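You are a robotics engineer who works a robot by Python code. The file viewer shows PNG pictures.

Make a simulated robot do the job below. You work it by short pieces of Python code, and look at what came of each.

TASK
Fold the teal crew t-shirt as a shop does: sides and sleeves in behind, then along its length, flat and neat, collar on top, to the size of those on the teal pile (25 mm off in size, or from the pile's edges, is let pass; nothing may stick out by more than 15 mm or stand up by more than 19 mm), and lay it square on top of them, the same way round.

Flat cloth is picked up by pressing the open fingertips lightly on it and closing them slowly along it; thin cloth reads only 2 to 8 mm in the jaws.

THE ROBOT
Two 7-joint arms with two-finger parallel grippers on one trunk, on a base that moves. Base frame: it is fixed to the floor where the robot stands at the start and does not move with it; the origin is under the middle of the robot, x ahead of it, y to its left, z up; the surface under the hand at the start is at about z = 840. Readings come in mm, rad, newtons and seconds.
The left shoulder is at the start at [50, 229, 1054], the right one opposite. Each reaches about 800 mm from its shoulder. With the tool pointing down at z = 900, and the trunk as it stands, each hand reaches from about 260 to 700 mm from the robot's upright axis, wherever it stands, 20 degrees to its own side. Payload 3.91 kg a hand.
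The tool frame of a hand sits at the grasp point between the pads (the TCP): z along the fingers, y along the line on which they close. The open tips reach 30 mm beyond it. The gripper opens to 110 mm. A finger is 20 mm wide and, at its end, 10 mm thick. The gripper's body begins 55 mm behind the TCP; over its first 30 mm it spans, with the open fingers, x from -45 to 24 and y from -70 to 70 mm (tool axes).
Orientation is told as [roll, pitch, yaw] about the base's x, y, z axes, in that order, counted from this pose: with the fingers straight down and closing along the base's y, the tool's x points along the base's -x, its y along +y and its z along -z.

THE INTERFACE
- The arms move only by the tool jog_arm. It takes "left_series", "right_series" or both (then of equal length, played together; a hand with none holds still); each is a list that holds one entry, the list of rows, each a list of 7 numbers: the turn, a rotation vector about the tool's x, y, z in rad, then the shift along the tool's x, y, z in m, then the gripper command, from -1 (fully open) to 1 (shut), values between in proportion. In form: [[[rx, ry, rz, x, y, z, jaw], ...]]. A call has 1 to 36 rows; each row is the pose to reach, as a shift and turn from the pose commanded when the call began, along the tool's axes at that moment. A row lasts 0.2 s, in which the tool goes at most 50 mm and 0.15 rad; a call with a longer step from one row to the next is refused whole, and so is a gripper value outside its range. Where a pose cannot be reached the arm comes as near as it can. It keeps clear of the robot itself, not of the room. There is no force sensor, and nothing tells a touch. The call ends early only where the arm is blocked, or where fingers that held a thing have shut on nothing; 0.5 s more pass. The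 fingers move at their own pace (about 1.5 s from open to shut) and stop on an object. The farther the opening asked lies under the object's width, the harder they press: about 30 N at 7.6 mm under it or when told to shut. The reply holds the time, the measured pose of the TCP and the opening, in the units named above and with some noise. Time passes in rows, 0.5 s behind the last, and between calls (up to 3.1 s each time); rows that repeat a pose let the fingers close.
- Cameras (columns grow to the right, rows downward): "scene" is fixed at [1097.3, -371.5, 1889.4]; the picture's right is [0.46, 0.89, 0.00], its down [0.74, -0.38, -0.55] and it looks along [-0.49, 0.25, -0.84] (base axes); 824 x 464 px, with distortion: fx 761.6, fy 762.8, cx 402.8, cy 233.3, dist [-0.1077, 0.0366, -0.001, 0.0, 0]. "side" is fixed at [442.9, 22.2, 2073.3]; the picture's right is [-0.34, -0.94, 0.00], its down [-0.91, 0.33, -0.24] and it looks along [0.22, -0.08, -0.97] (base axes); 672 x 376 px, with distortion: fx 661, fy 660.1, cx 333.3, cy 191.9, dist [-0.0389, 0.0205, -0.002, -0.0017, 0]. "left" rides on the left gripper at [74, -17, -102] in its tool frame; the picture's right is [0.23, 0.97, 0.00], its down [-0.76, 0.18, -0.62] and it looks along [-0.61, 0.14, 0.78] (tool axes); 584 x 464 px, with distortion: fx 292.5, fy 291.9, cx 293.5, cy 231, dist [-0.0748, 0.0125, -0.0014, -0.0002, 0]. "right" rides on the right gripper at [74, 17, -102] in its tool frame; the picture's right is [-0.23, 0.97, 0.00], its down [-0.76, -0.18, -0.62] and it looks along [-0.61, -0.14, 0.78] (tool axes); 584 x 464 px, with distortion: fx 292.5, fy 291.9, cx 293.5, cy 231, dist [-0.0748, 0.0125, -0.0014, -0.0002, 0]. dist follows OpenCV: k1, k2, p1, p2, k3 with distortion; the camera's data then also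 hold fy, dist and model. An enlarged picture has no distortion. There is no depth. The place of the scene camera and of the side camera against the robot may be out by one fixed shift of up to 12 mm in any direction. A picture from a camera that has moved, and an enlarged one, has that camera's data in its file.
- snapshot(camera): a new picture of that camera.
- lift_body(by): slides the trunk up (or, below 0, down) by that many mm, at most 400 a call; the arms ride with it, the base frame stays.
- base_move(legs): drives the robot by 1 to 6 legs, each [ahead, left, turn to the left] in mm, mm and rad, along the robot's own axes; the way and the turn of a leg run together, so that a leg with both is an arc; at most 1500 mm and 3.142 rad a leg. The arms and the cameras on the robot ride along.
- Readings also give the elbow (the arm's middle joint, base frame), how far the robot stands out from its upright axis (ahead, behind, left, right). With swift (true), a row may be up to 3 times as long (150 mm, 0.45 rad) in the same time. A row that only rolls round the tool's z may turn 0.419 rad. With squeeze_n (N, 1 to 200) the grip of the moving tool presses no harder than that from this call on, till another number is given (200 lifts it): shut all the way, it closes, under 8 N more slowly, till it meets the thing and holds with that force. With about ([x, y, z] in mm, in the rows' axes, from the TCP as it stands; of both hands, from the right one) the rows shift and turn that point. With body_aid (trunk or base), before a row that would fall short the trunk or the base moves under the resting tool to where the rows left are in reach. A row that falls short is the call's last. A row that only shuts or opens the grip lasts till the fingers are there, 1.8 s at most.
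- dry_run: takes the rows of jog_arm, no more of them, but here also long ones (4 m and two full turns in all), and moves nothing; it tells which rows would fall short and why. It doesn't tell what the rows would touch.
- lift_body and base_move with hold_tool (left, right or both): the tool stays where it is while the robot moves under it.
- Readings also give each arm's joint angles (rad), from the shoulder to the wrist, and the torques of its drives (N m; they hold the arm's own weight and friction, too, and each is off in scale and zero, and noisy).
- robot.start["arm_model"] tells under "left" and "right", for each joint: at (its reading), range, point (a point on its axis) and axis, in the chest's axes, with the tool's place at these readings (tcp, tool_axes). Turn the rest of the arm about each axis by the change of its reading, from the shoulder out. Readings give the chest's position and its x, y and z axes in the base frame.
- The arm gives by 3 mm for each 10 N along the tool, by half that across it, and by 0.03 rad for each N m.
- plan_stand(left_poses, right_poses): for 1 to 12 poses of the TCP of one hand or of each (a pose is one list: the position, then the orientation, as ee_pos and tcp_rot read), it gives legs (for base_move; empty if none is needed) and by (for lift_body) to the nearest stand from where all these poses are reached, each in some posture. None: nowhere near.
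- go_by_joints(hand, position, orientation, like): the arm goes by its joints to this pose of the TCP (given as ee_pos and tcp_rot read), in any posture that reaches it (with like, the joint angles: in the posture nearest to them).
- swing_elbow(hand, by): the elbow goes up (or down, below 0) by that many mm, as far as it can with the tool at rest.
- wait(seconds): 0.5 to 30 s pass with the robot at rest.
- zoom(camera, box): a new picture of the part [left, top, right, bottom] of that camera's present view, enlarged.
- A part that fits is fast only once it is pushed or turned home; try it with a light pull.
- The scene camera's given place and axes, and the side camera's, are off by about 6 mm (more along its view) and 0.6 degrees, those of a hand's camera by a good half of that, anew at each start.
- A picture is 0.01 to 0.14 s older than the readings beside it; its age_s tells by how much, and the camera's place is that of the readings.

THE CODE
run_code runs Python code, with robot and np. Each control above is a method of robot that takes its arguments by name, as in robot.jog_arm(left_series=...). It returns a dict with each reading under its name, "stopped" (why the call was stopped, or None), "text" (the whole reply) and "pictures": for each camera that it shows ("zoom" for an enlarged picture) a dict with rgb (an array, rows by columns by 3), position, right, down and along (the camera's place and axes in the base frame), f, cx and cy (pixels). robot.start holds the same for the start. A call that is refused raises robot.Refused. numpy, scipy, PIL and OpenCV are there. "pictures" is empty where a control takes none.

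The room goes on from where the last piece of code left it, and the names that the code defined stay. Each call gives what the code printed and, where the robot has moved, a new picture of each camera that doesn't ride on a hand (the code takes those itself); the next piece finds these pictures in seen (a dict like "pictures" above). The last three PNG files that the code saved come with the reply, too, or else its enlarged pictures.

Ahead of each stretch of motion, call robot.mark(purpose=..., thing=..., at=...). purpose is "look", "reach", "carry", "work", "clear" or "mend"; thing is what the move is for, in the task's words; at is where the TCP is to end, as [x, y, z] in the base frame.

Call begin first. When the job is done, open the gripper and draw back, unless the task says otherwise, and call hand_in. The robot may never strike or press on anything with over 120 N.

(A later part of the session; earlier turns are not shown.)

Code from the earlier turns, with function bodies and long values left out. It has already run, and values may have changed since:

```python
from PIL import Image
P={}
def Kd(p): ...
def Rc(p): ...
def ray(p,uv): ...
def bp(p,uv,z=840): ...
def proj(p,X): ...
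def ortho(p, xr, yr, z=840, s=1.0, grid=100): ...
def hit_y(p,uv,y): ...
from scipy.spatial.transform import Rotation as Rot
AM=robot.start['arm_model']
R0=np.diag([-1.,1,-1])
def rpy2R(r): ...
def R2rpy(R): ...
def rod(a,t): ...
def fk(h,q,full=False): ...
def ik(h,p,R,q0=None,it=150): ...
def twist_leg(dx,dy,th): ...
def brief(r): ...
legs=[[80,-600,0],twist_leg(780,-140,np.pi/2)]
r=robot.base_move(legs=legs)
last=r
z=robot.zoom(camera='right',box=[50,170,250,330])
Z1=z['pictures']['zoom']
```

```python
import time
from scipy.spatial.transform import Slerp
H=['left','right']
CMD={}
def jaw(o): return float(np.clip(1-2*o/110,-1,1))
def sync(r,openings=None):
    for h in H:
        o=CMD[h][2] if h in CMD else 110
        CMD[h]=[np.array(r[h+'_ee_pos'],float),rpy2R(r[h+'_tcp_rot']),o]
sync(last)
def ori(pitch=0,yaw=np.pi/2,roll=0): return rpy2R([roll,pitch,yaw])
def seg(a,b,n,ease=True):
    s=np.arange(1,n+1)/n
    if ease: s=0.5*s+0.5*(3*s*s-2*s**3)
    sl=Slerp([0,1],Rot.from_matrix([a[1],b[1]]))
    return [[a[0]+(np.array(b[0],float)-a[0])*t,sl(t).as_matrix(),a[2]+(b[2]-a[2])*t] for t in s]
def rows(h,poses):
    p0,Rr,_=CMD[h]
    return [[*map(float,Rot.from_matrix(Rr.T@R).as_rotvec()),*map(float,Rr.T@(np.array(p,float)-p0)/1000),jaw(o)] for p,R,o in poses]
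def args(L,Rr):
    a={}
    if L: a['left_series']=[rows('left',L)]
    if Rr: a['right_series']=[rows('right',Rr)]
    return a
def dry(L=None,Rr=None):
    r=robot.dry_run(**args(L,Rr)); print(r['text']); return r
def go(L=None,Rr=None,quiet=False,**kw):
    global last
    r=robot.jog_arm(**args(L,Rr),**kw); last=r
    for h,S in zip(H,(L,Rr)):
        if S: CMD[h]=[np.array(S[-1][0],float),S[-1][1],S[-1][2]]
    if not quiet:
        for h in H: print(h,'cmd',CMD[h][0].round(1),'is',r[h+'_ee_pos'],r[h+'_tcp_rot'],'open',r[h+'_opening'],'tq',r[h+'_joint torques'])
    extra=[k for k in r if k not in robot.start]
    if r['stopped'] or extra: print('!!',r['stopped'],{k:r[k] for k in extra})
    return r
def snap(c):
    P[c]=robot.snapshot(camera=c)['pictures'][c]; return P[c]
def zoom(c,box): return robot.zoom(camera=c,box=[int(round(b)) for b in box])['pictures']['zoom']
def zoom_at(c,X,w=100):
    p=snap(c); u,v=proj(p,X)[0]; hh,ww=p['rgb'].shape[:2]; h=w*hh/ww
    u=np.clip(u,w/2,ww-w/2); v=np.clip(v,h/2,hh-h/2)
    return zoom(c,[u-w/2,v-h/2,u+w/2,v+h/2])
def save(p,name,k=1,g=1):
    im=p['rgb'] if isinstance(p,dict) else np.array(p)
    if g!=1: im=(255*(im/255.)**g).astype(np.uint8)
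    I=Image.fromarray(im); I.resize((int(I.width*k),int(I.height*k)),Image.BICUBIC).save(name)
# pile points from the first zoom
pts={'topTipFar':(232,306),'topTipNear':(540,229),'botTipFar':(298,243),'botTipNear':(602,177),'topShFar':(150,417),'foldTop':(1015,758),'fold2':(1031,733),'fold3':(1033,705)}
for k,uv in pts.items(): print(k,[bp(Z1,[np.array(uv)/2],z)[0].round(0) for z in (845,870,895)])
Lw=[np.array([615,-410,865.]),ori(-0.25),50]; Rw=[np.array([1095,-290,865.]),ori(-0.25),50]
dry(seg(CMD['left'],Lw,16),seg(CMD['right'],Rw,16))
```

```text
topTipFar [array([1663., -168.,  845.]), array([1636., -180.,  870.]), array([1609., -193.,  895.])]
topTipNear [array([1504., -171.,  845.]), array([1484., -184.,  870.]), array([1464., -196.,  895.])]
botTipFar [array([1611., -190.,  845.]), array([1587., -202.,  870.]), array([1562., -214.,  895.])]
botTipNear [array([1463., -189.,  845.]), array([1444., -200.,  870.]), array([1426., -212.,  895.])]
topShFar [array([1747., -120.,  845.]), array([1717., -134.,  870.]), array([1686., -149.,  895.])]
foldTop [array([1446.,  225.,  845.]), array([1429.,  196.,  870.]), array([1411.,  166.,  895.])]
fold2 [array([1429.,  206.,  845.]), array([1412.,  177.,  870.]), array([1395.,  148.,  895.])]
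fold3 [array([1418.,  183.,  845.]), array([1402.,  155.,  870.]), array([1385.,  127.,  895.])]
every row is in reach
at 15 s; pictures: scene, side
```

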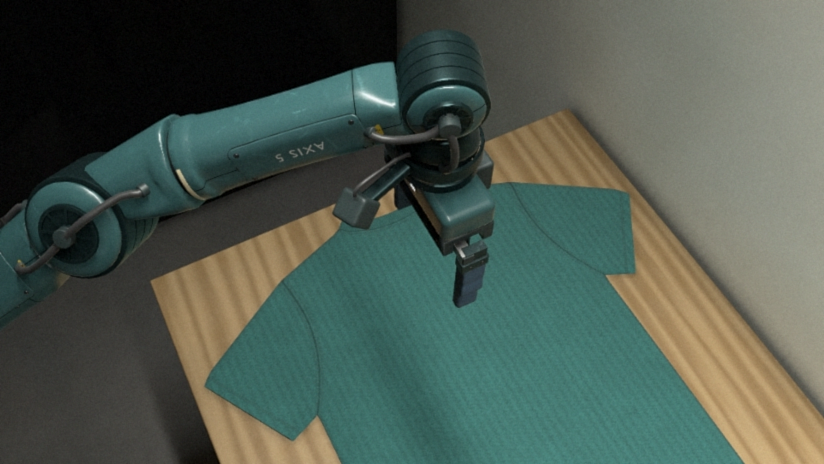

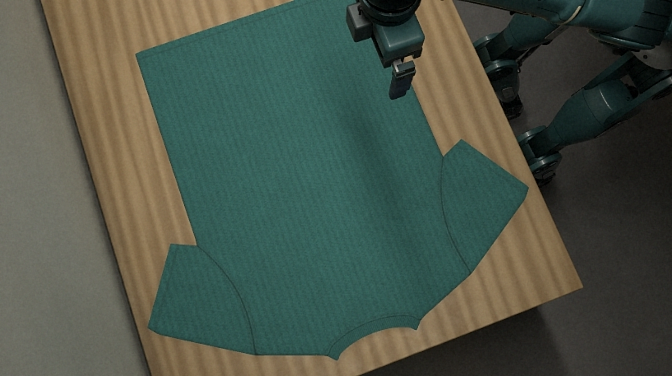

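```python
PA=dict(P)
robot.mark(purpose='reach',thing='teal crew t-shirt: near sleeve and near hem corner',at=[615,-410,870])
L1=[np.array([715,-265,1160.]),ori(-0.2),50]; R1=[np.array([1090,-345,1190.]),ori(-0.2),50]
go(seg(CMD['left'],L1,6),seg(CMD['right'],R1,6))
p=snap('right'); snap('left'); PB=dict(P)
save(p,'a.png',2)
uv=proj(p,[[1400,-200,840],[1400,190,840],[1700,190,900],[1700,-200,900]]); print(uv)
b=[uv[:,0].min()-8,uv[:,1].min()-8,uv[:,0].max()+8,uv[:,1].max()+8]
b[0]=max(b[0],0)
Z2=zoom('right',b); save(Z2,'b.png',2)
ortho(Z2,(1330,1760),(-260,240),z=895,s=2,grid=50).save('c.png')
```

```text
left cmd [ 715. -265. 1160.] is [714.9, -265.6, 1160.3] [-0.003, -0.203, 1.569] open 50.6 tq [9.35, -1.91, 3.99, -3.91, 0.04, -0.11, -0.05]
right cmd [1090. -345. 1190.] is [1089.8, -344.6, 1189.6] [0.0, -0.197, 1.574] open 50.6 tq [8.62, -4.19, 4.91, -3.48, -0.2, -0.11, -0.01]
!! None {"left joints allow a turn about the tool's z of": [0.873, -5.236], "right joints allow a turn about the tool's z of": [5.236, -0.873]}
[[132.11348838 160.13846058]
 [220.4498175  273.92882334]
 [119.94604719 307.27216254]
 [-13.27652968 215.96342832]]
at 16 s; pictures: scene, side, a.png, b.png, c.png
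```

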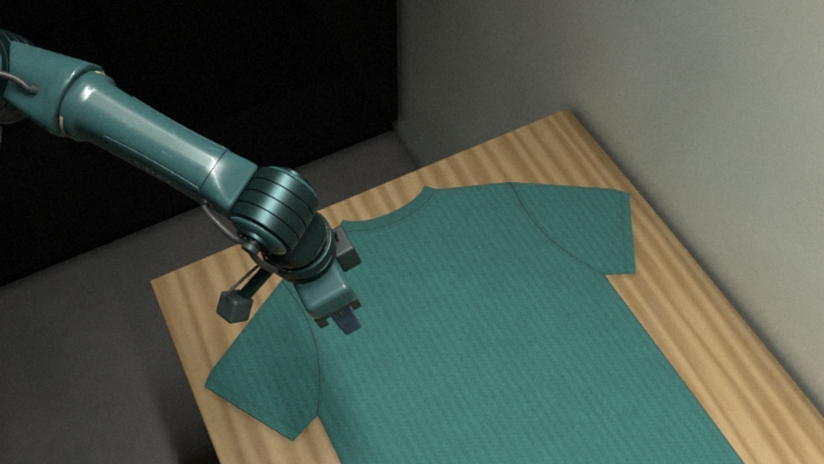

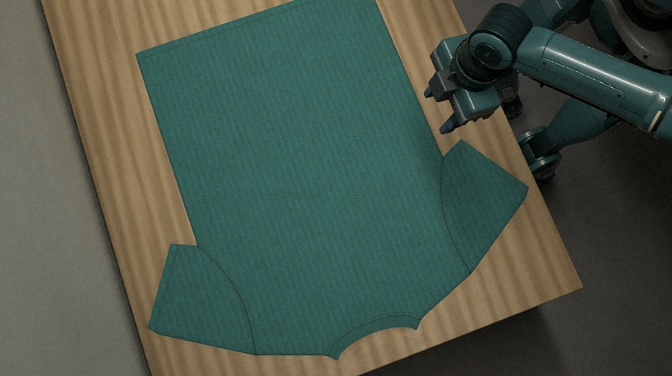

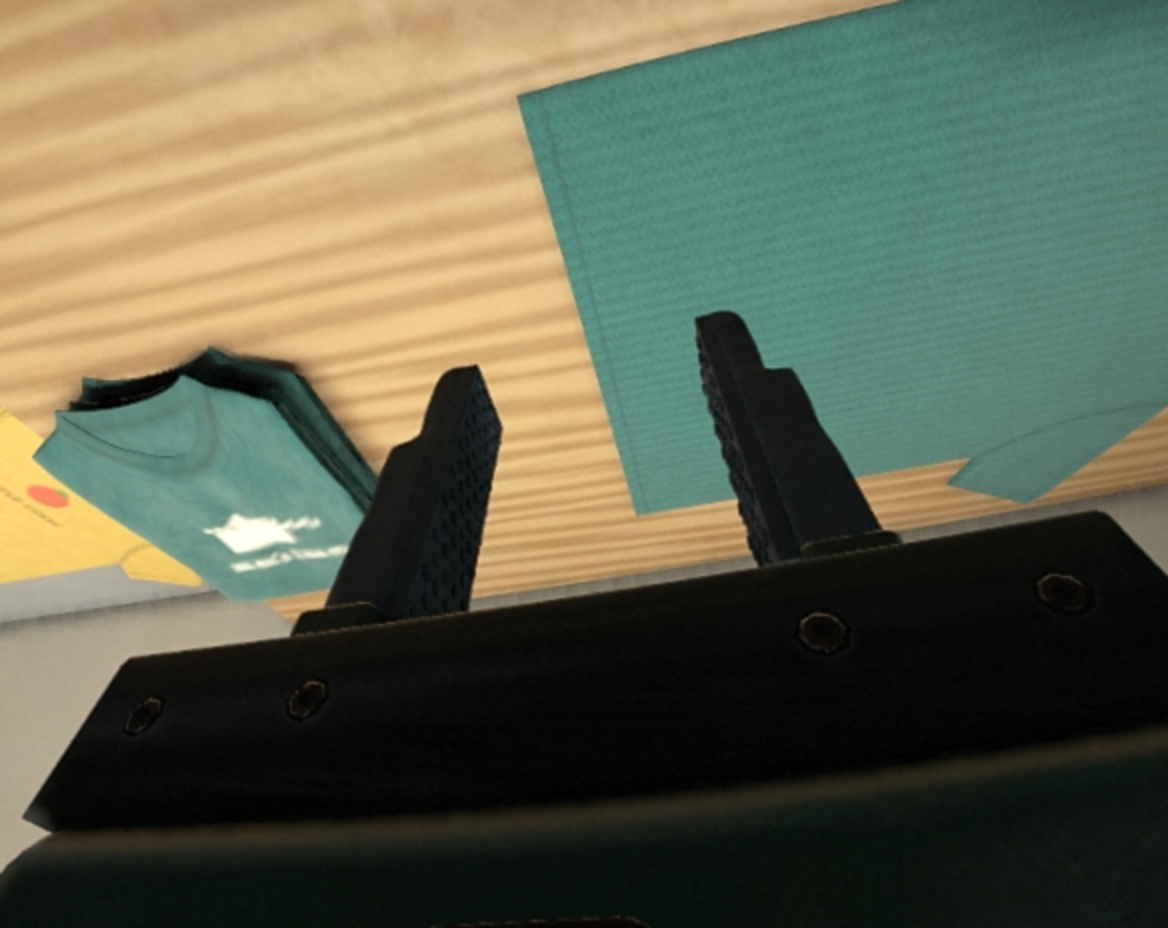

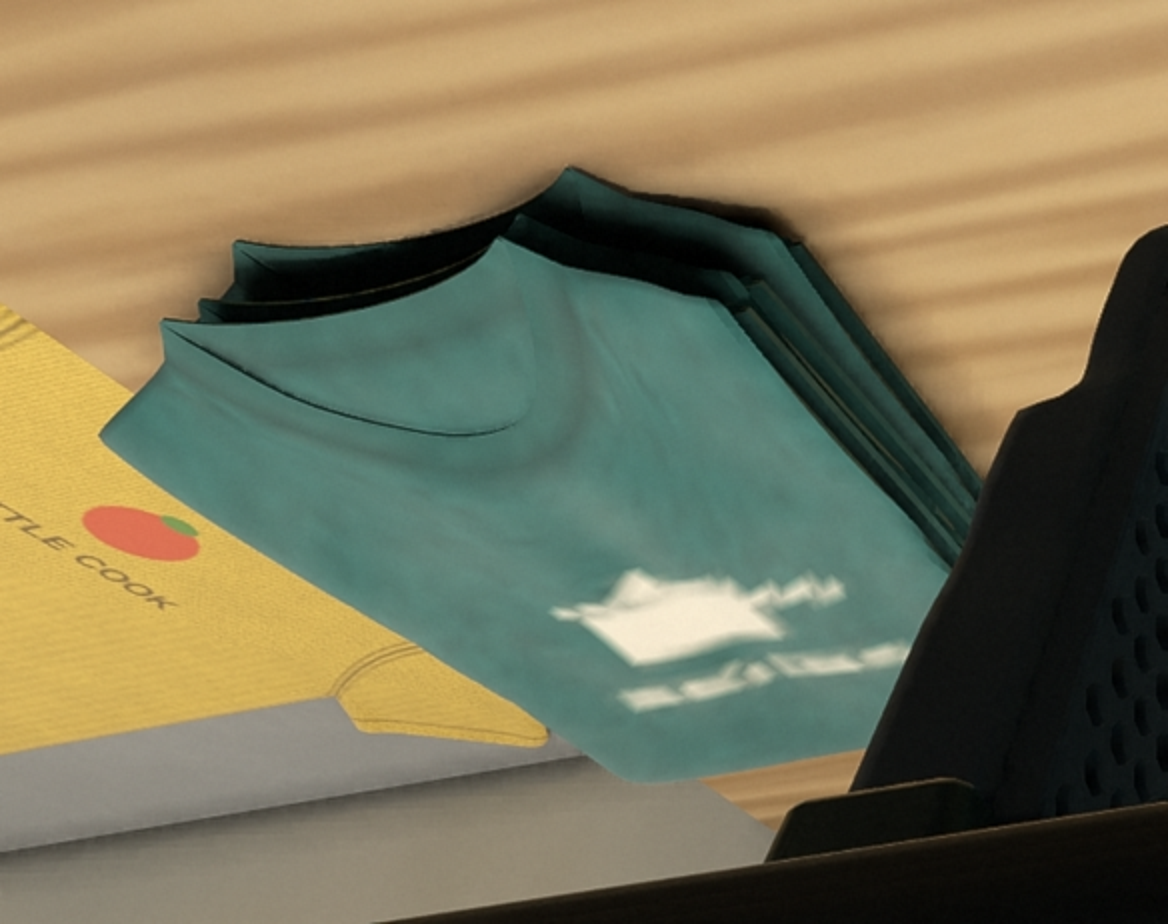

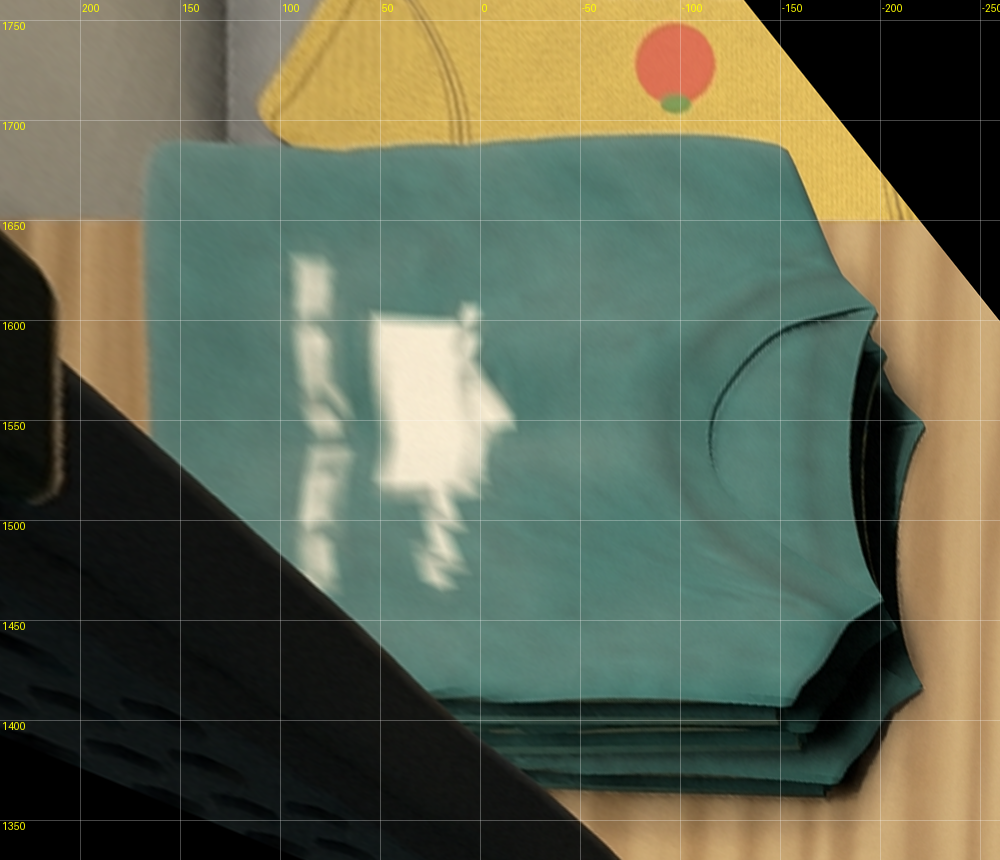

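```python
def tri(obs):
    A=np.zeros((3,3));b=np.zeros(3); L=[]
    for p,uv in obs:
        d=ray(p,[uv])[0]; d/=np.linalg.norm(d); M=np.eye(3)-np.outer(d,d); A+=M; b+=M@p['position']; L.append((M,p['position']))
    X=np.linalg.solve(A,b); return X.round(1),[round(float(np.linalg.norm(M@(X-o))),1) for M,o in L]
h2=lambda uv:(np.array(uv)+.5)/2-.5
p2={'topTipFar':(162,318),'topTipNear':(499,236),'botTipFar':(234,240),'botTipNear':(570,166),'topShFar':(100,436)}
for k in p2: print(k,tri([(Z1,h2(pts[k])),(Z2,h2(p2[k]))]))
print('hem near',tri([(PA['right'],h2((537,221))),(PB['right'],h2((517,96)))]),bp(PB['right'],[h2((517,96))],843))
print('hem far',tri([(PA['right'],h2((637,563))),(PB['right'],h2((637,515)))]),bp(PB['right'],[h2((637,515))],843))
save(PB['left'],'a.png',2)
ortho(PB['left'],(350,1200),(-500,400),z=843,s=1.1).save('b.png')
ortho(PB['right'],(350,1200),(-500,400),z=843,s=1.1).save('c.png')
```

```text
topTipFar (array([1632.3, -184.2,  874.2]), [1.6, 1.6])
topTipNear (array([1481.2, -187. ,  873.6]), [1.2, 1.2])
botTipFar (array([1621.5, -187.4,  835.1]), [1.4, 1.4])
botTipNear (array([1476.7, -181.3,  826.5]), [1.1, 1.1])
topShFar (array([1692.9, -147.7,  889.8]), [1.3, 1.3])
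hem near (array([1139.3, -294.4,  765.9]), [1.1, 1.1]) [[1128.51832212 -316.70139187  843.        ]]
hem far (array([1129.6,  202.1,  829.2]), [0.4, 0.4]) [[1127.44554745  182.19496234  843.        ]]
at 16 s; pictures: a.png, b.png, c.png
```

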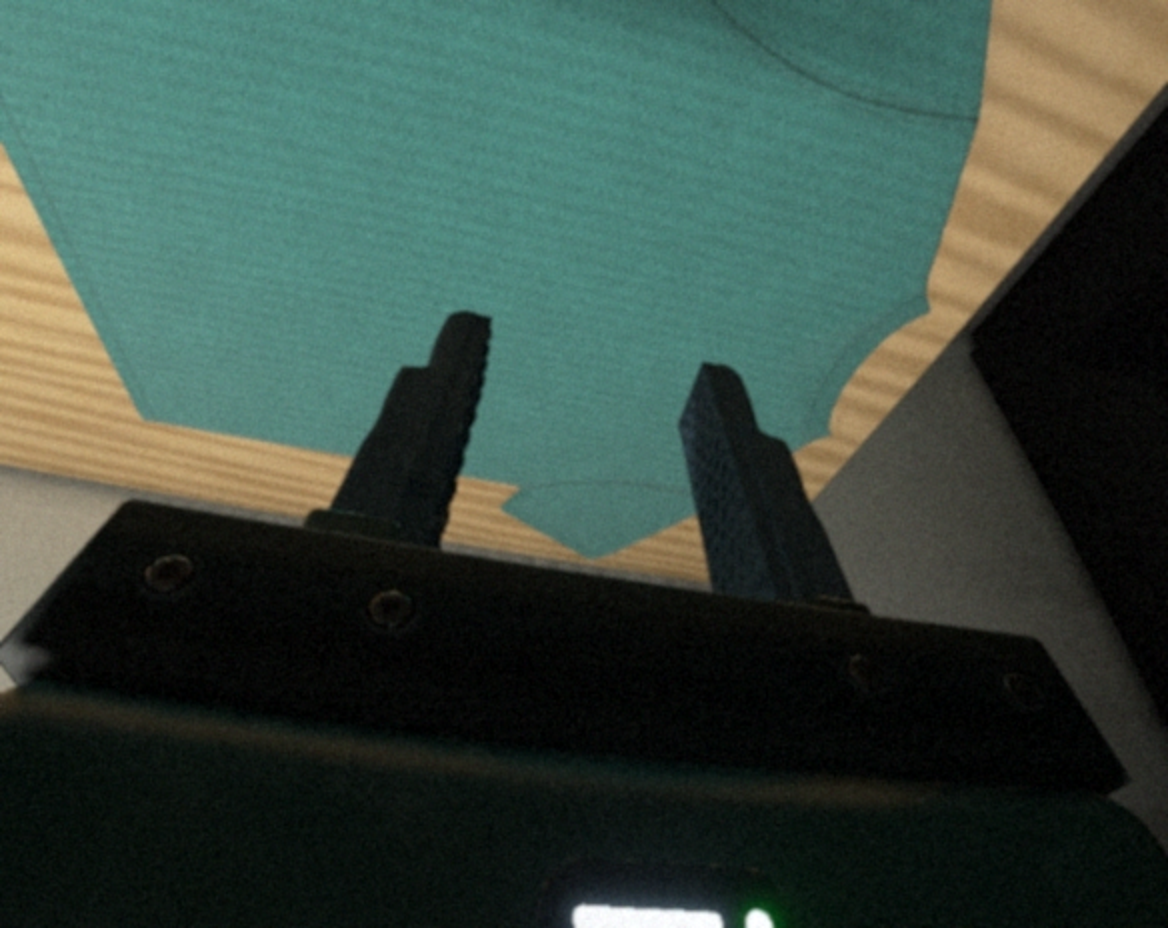

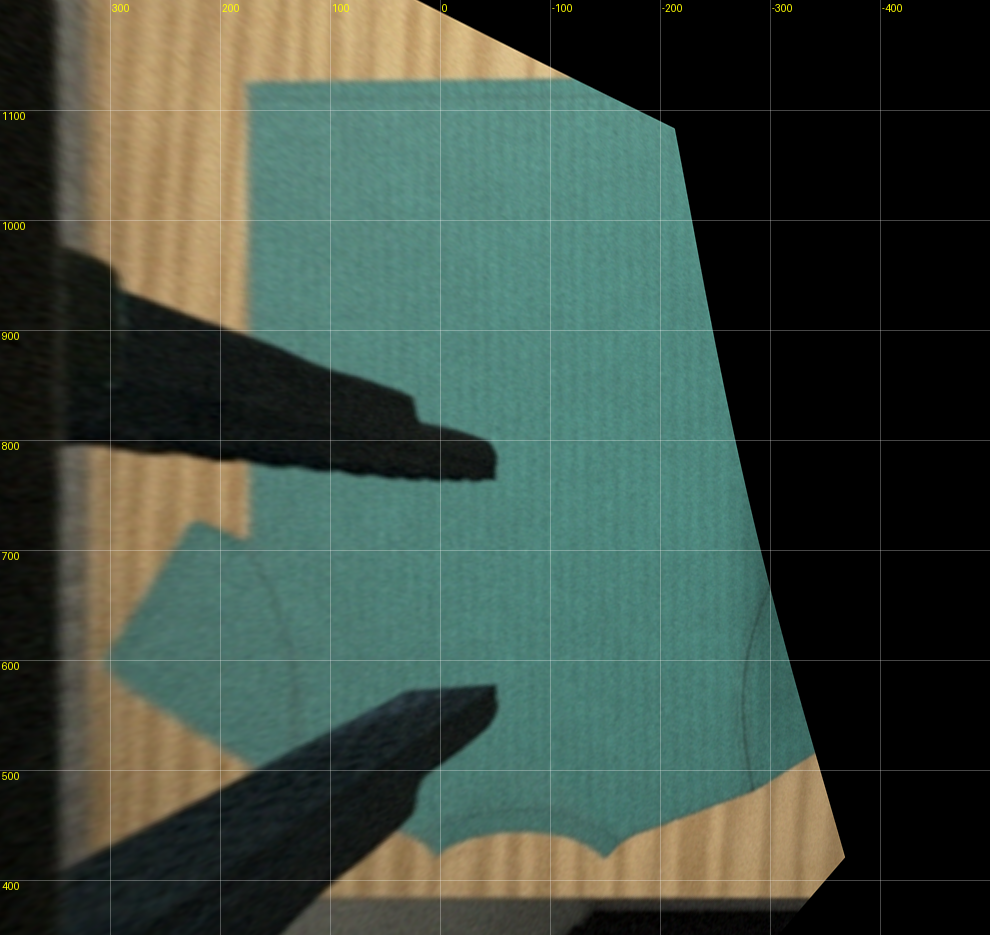

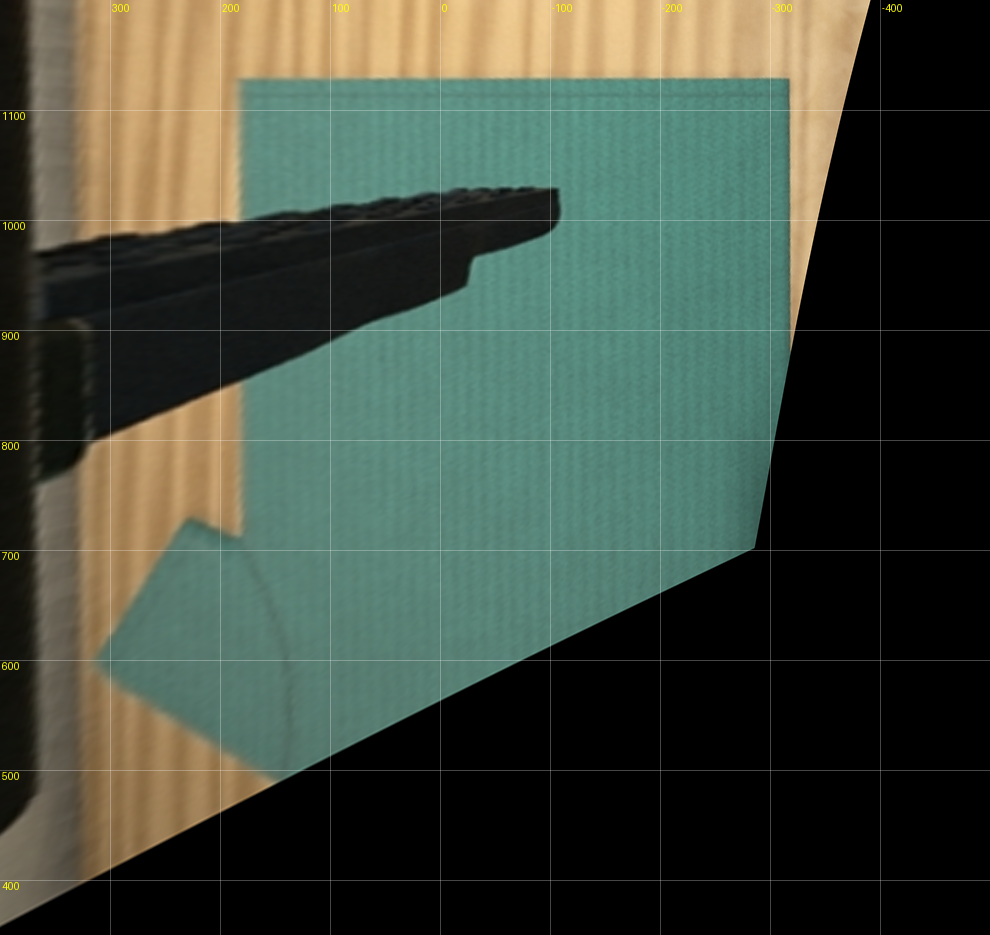

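```python
L1=[np.array([610,-420,915.]),ori(0),50]; R1=[np.array([1090,-302,915.]),ori(0),50]
go(seg(CMD['left'],L1,10),seg(CMD['right'],R1,10))
snap('left');snap('right');PC=dict(P)
def both(name='a.png',g=0.8,k=1.25):
    save({'rgb':np.hstack([P['left']['rgb'],P['right']['rgb']])},name,k,g)
both()
ortho(P['left'],(480,800),(-500,-220),z=843,s=3,grid=20).save('b.png')
ortho(P['right'],(960,1240),(-400,-120),z=843,s=3,grid=20).save('c.png')
```

```text
left cmd [ 610. -420.  915.] is [609.8, -420.3, 915.2] [0.0, 0.002, 1.569] open 50.6 tq [6.53, -1.52, 3.63, -0.01, 0.21, 0.0, -0.05]
right cmd [1090. -302.  915.] is [1089.9, -301.7, 914.8] [-0.002, -0.003, 1.571] open 50.6 tq [12.19, 0.12, 5.48, -0.86, -0.04, -0.01, -0.07]
!! None {"left joints allow a turn about the tool's z of": [1.047, -5.061], "right joints allow a turn about the tool's z of": [5.236, -0.698]}
at 19 s; pictures: scene, side, a.png, b.png, c.png
```

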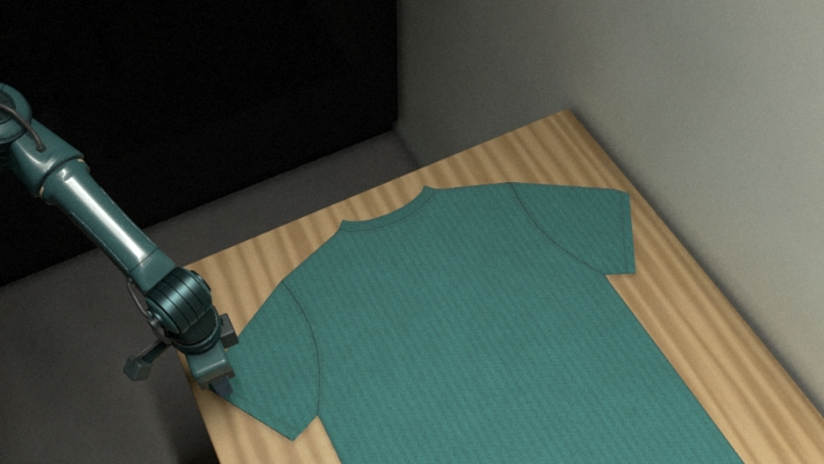

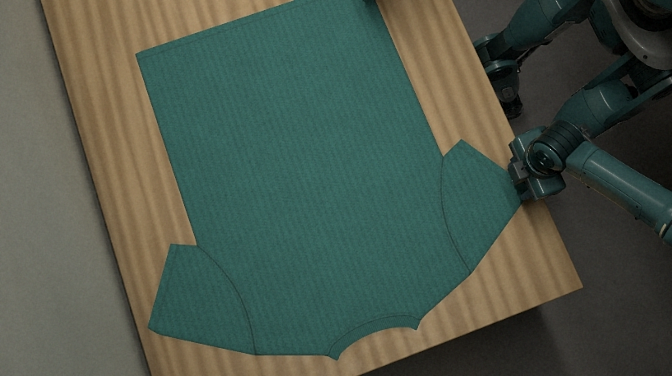

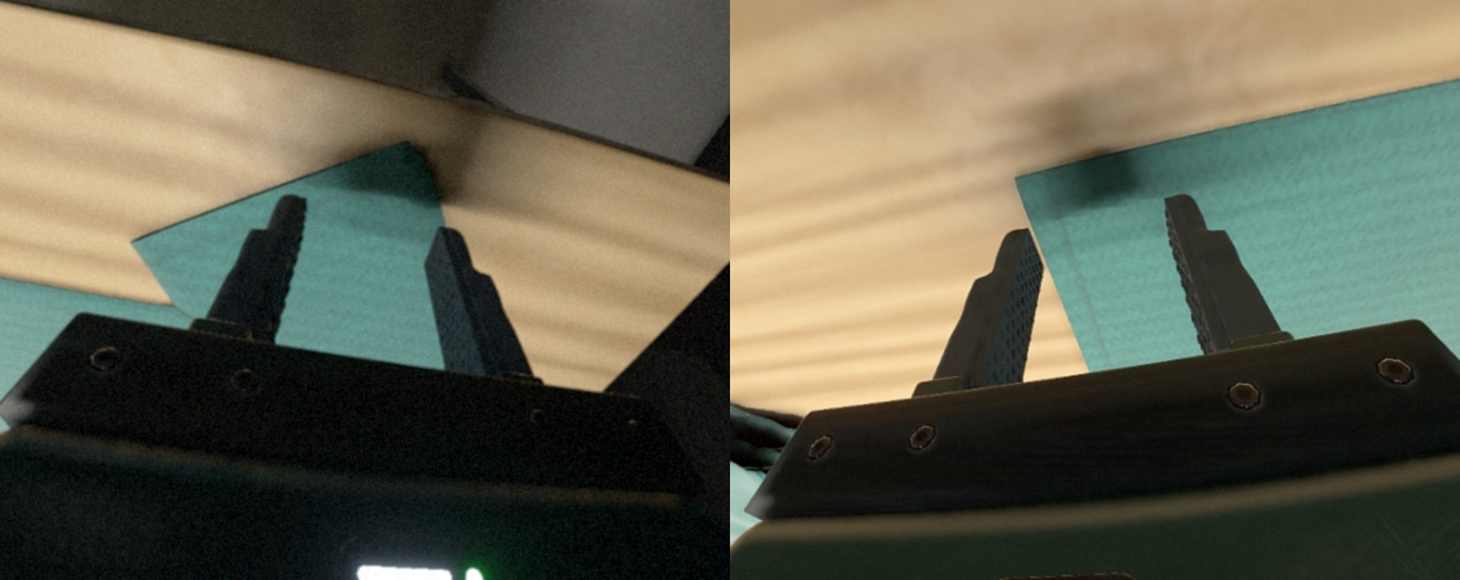

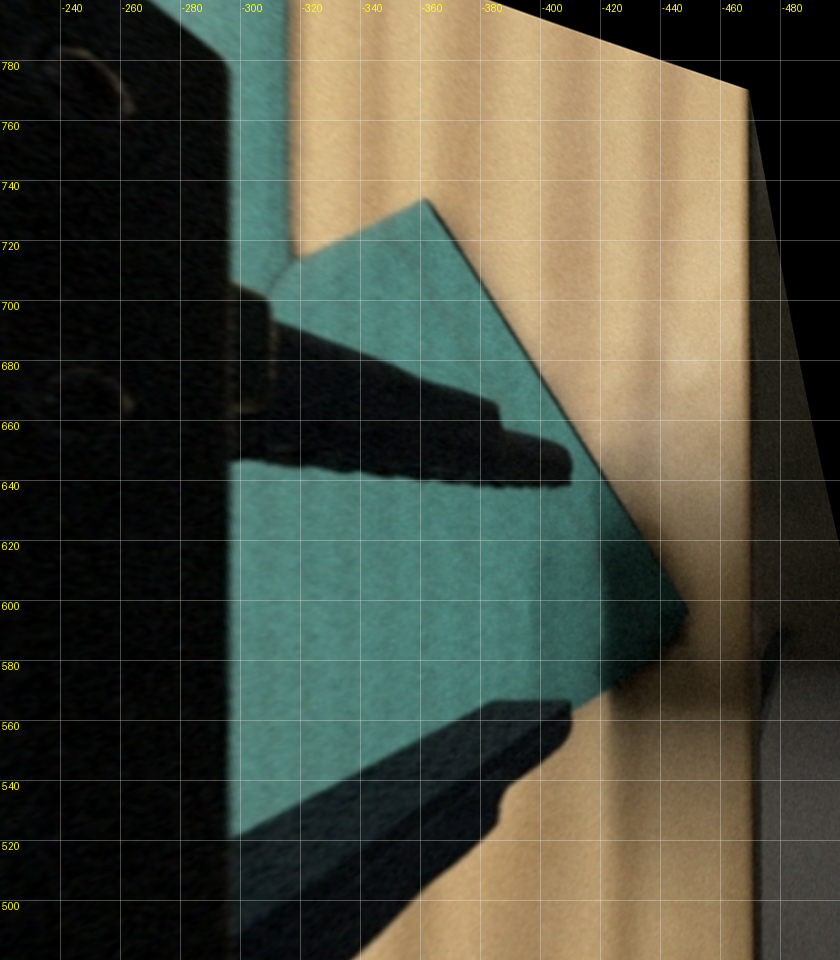

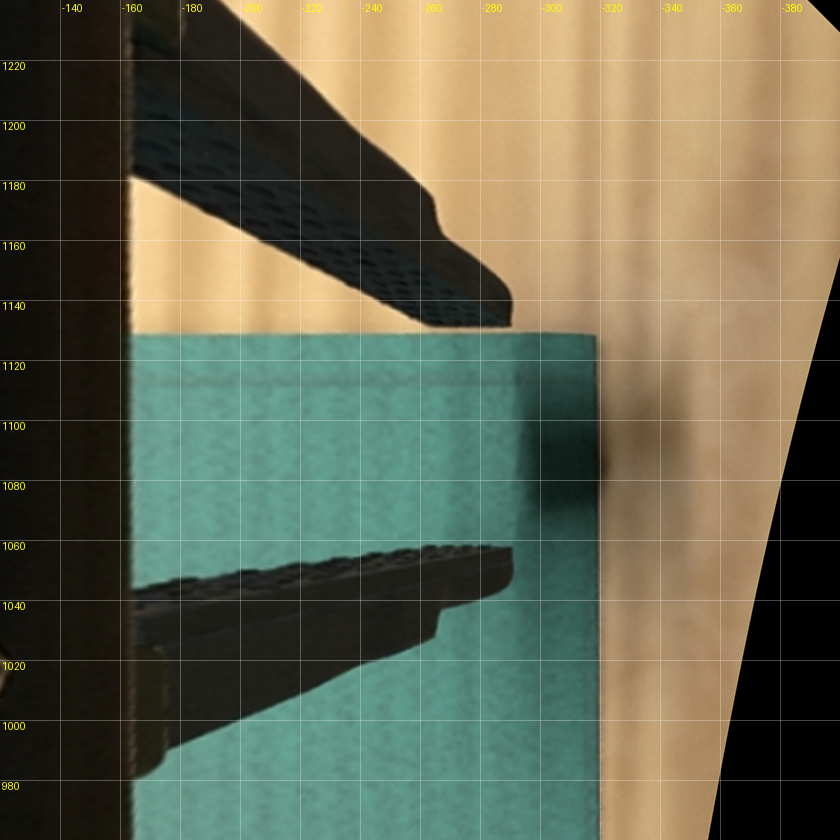

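```python
def force(h,r,ref):
    q=r[h+'_joint angles']; T,RT,pts,axs=fk(h,q,True)
    J=np.cross(axs,(T+30*RT[:,2]-pts)/1000)
    d=np.array(r[h+'_joint torques'])-np.array(ref[h+'_joint torques'])
    F=-np.linalg.lstsq(J,d,rcond=None)[0]
    return (np.array(r['chest axes']).T@F).round(1)
def st(r,ref=None):
    for h in H: print(h,'cmd',CMD[h][0].round(1),'is',r[h+'_ee_pos'],r[h+'_tcp_rot'],'open',r[h+'_opening'],'F',force(h,r,ref) if ref else '')
def go(L=None,Rr=None,quiet=False,ref=None,**kw):
    global last
    r=robot.jog_arm(**args(L,Rr),**kw); last=r
    for h,S in zip(H,(L,Rr)):
        if S: CMD[h]=[np.array(S[-1][0],float),S[-1][1],S[-1][2]]
    if not quiet: st(r,ref)
    extra=[k for k in r if k not in robot.start and 'allow a turn' not in k]
    if r['stopped'] or extra: print('!!',r['stopped'],{k:r[k] for k in extra})
    return r
L1=[np.array([603,-415,878.]),ori(0),50]; R1=[np.array([1090,-305,878.]),ori(0),50]
ref=go(seg(CMD['left'],L1,4),seg(CMD['right'],R1,4))
for z in [873,870]:
    L1[0][2]=z;R1[0][2]=z
    go(seg(CMD['left'],L1,1),seg(CMD['right'],R1,1),ref=ref)
snap('left');snap('right');both()
```

```text
left cmd [ 603. -415.  878.] is [602.8, -415.5, 878.3] [0.002, 0.002, 1.569] open 50.6 F 
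right cmd [1090. -305.  878.] is [1090.0, -304.1, 878.2] [0.0, -0.003, 1.571] open 50.6 F 
left cmd [ 603. -415.  873.] is [603.1, -415.0, 874.1] [0.0, 0.002, 1.569] open 50.6 F [-0.9 -0.2  3. ]
right cmd [1090. -305.  873.] is [1089.7, -304.8, 873.1] [0.0, -0.003, 1.571] open 50.6 F [ 0.6 -1.4  1.4]
left cmd [ 603. -415.  870.] is [603.2, -414.9, 873.6] [-0.003, 0.0, 1.569] open 50.2 F [-1.  -0.6  6.3]
right cmd [1090. -305.  870.] is [1089.7, -305.2, 870.7] [0.0, -0.003, 1.571] open 50.6 F [ 0.2 -1.2  1.1]
at 21 s; pictures: scene, side, a.png
```

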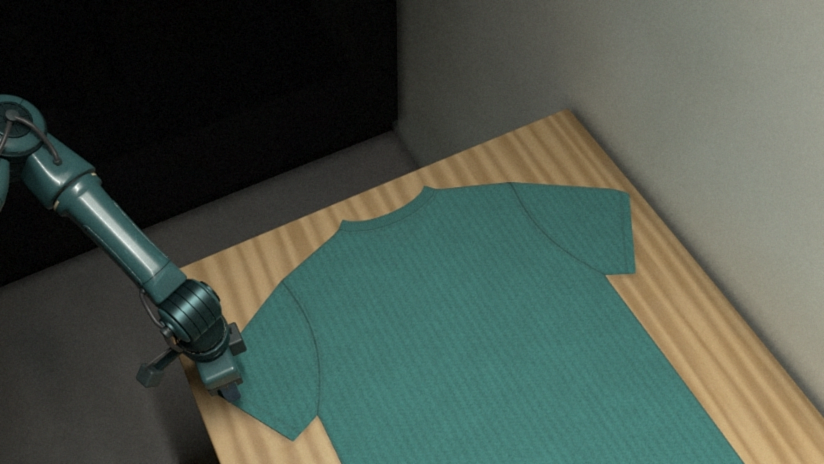

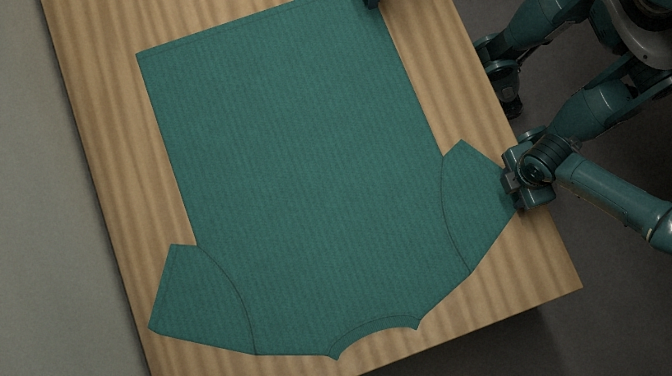

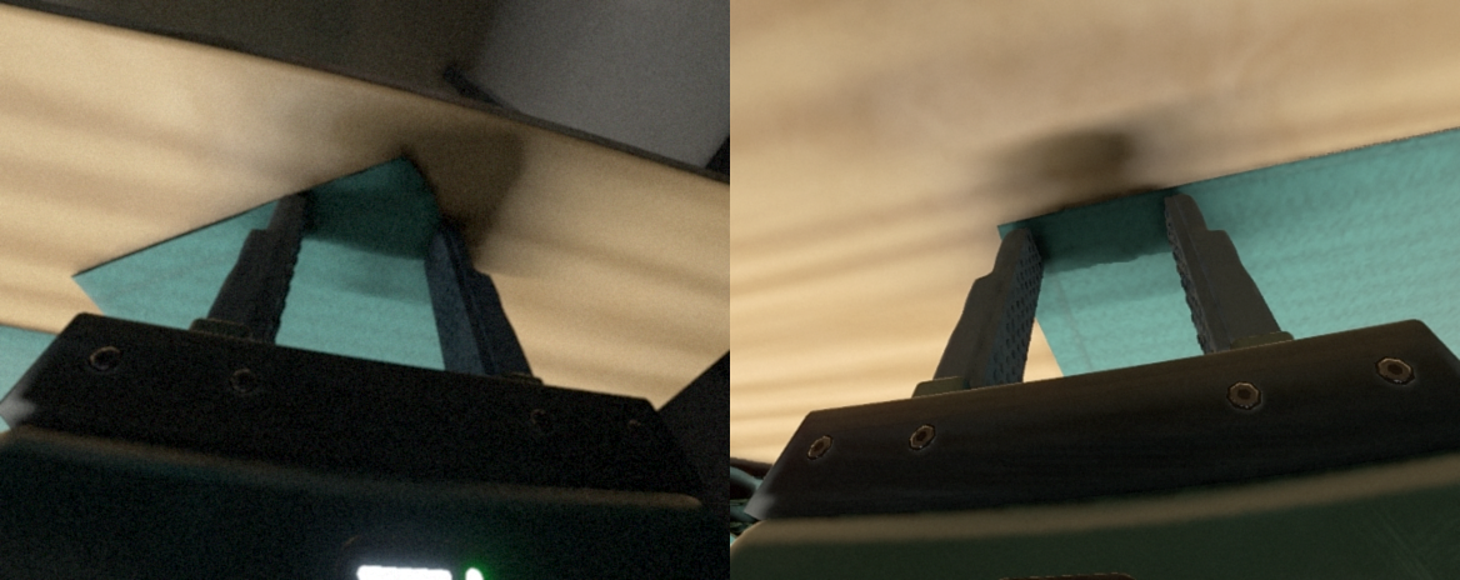

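```python
R1[0][2]=867
r=go(None,seg(CMD['right'],R1,1),ref=ref)
if r['right_ee_pos'][2]>868.8:
    L1[2]=0;R1[2]=0
    go(seg(CMD['left'],L1,12,False),seg(CMD['right'],R1,12,False),ref=ref)
snap('left');snap('right');both()
save({'rgb':np.hstack([zoom('left',[200,80,400,240])['rgb'],zoom('right',[184,80,384,240])['rgb']])},'b.png',1.25,0.6)
```

```text
left cmd [ 603. -415.  870.] is [603.2, -414.9, 873.7] [-0.003, 0.0, 1.569] open 50.2 F [-2.  -1.5  9. ]
right cmd [1090. -305.  867.] is [1090.0, -304.8, 868.7] [0.0, -0.003, 1.571] open 50.6 F [ 0.6 -2.7  4.8]
at 22 s; pictures: scene, side, a.png, b.png
```

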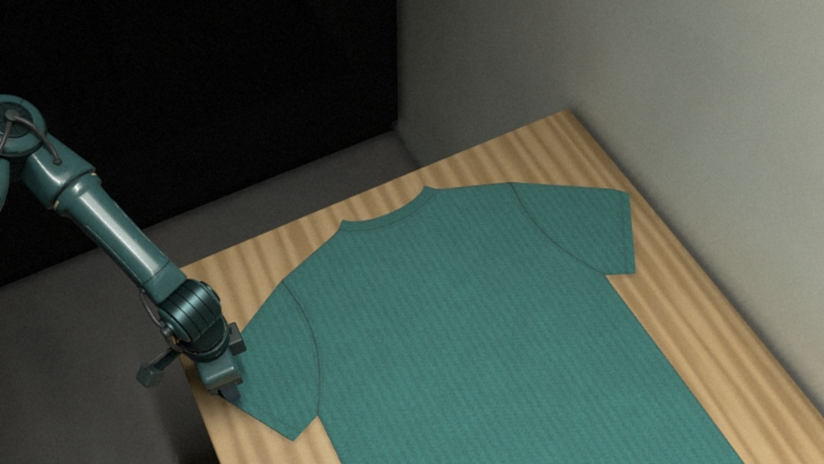

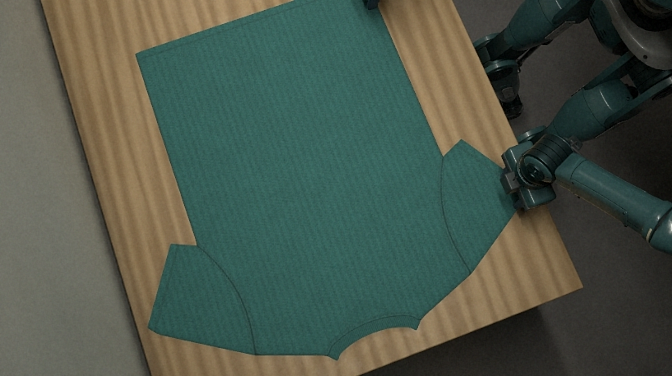

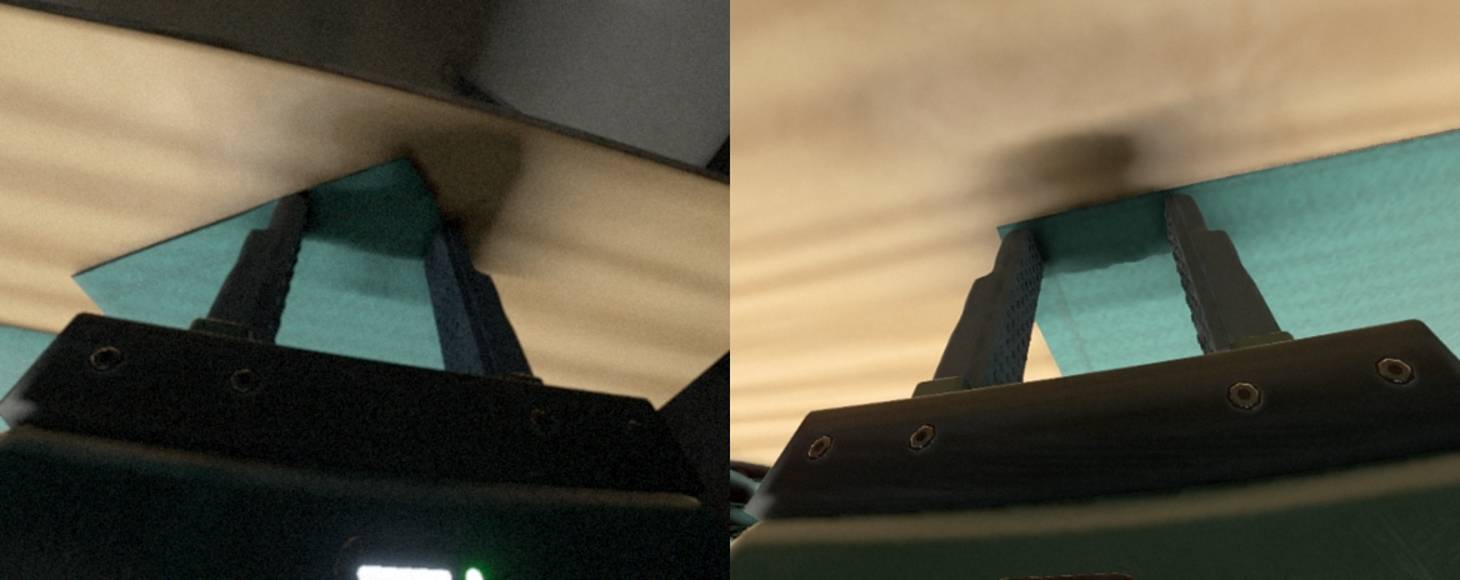

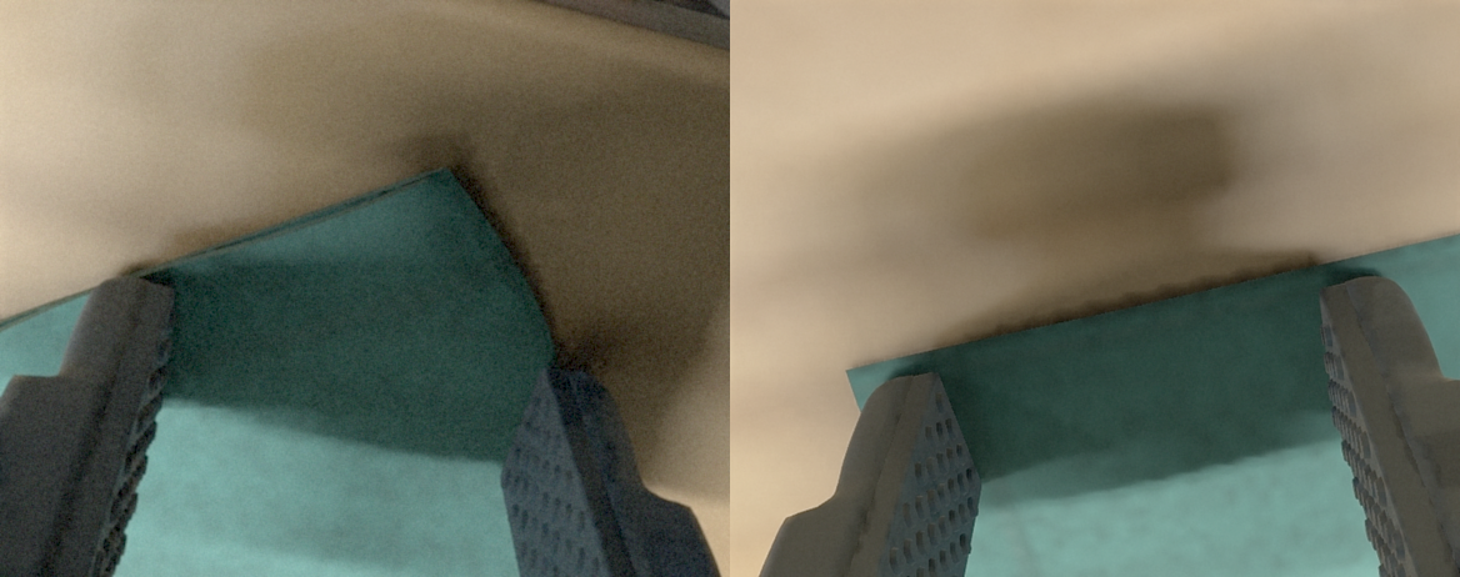

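```python
L1[2]=0;R1[2]=0;R1[0][2]=866
go(seg(CMD['left'],L1,12,False),seg(CMD['right'],R1,12,False),ref=ref)
snap('left');snap('right');both()
def tips(name='b.png',g=0.6): save({'rgb':np.hstack([zoom('left',[200,80,400,240])['rgb'],zoom('right',[184,80,384,240])['rgb']])},name,1.25,g)
tips()
```

```text
left cmd [ 603. -415.  870.] is [604.2, -414.4, 873.9] [-0.005, -0.003, 1.566] open 3.5 F [ 1.5 -0.4  7.5]
right cmd [1090. -305.  866.] is [1089.3, -304.3, 868.4] [0.003, -0.004, 1.572] open 3.5 F [-1.6 -0.8  4.8]
at 27 s; pictures: scene, side, a.png, b.png
```

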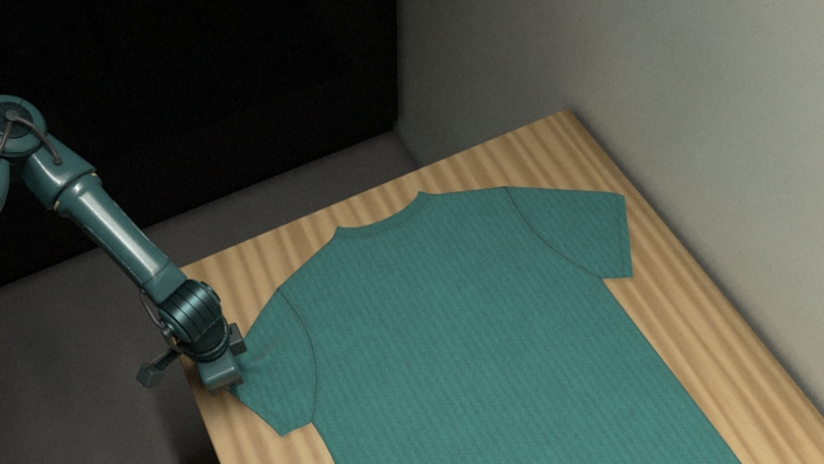

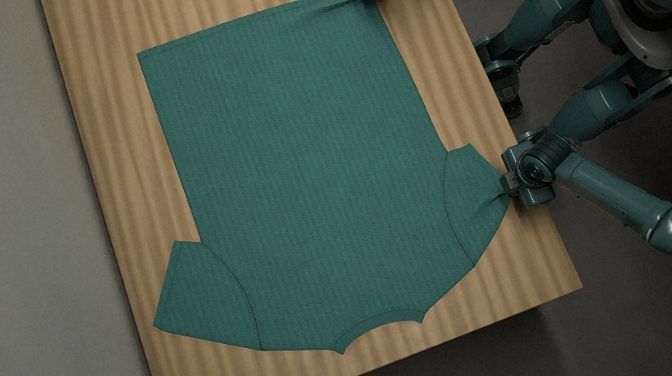

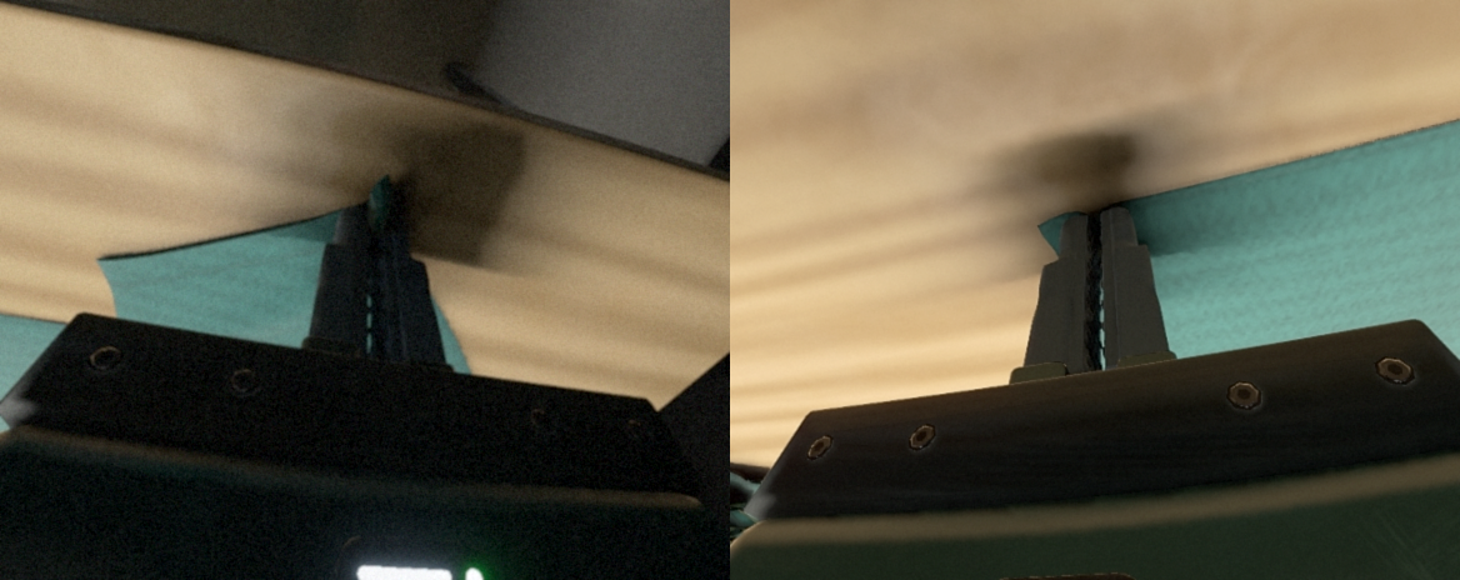

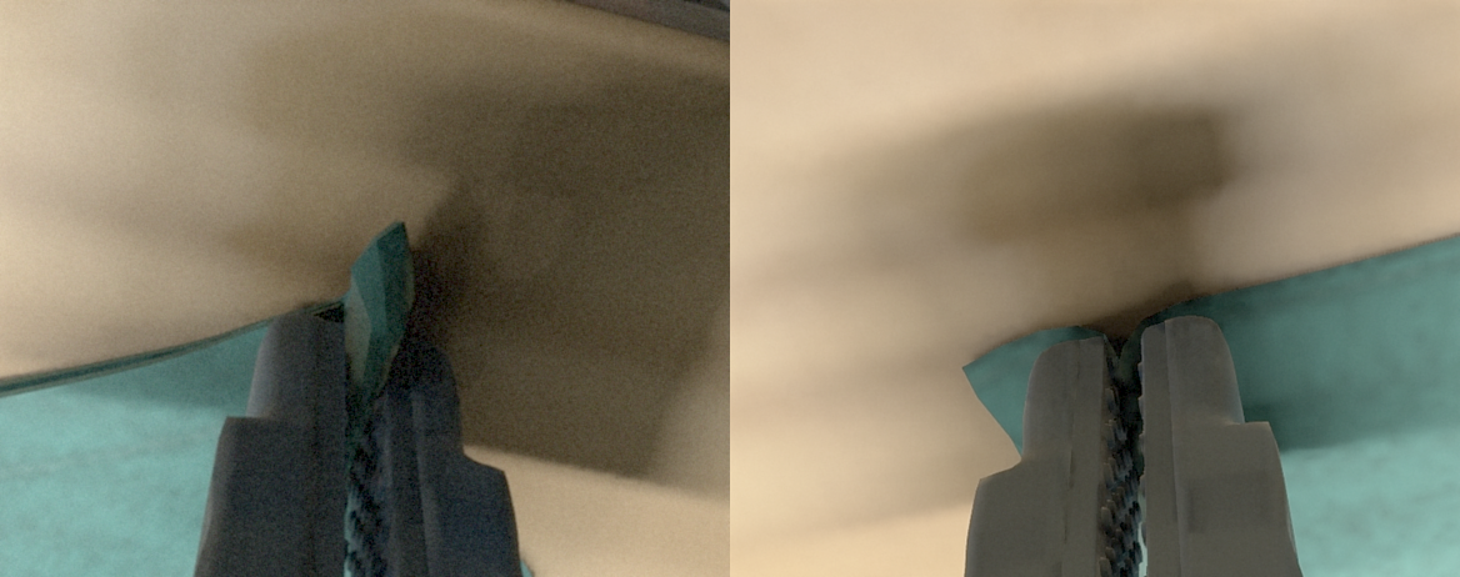

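```python
robot.mark(purpose='work',thing='teal crew t-shirt: draw it within reach',at=[603,-648,893])
def path(start,wps,ns):
    out=[];a=start
    for w,n in zip(wps,ns):
        out+=seg(a,w,n,False); a=w
    return out
Lp=path(CMD['left'],[[np.array([603,-418,884.]),ori(0),0],[np.array([603,-440,893.]),ori(0),0],[np.array([603,-515,893.]),ori(0),0]],[2,2,5])
Rp=path(CMD['right'],[[np.array([1090,-308,879.]),ori(0),0],[np.array([1090,-330,888.]),ori(0),0],[np.array([1090,-405,888.]),ori(0),0]],[2,2,5])
d=dry(Lp,Rp)
if 'every row' in d['text']:
    go(Lp,Rp)
snap('left');snap('right');both()
tips()
ortho(snap('side'),(350,1250),(-650,400),z=843,s=1).save('c.png')
```

```text
every row is in reach
left cmd [ 603. -515.  893.] is [602.6, -515.7, 893.1] [0.002, -0.003, 1.567] open 3.5 F 
right cmd [1090. -405.  888.] is [1089.5, -404.6, 888.6] [0.003, 0.0, 1.571] open 3.5 F
at 29 s; pictures: scene, side, a.png, b.png, c.png
```

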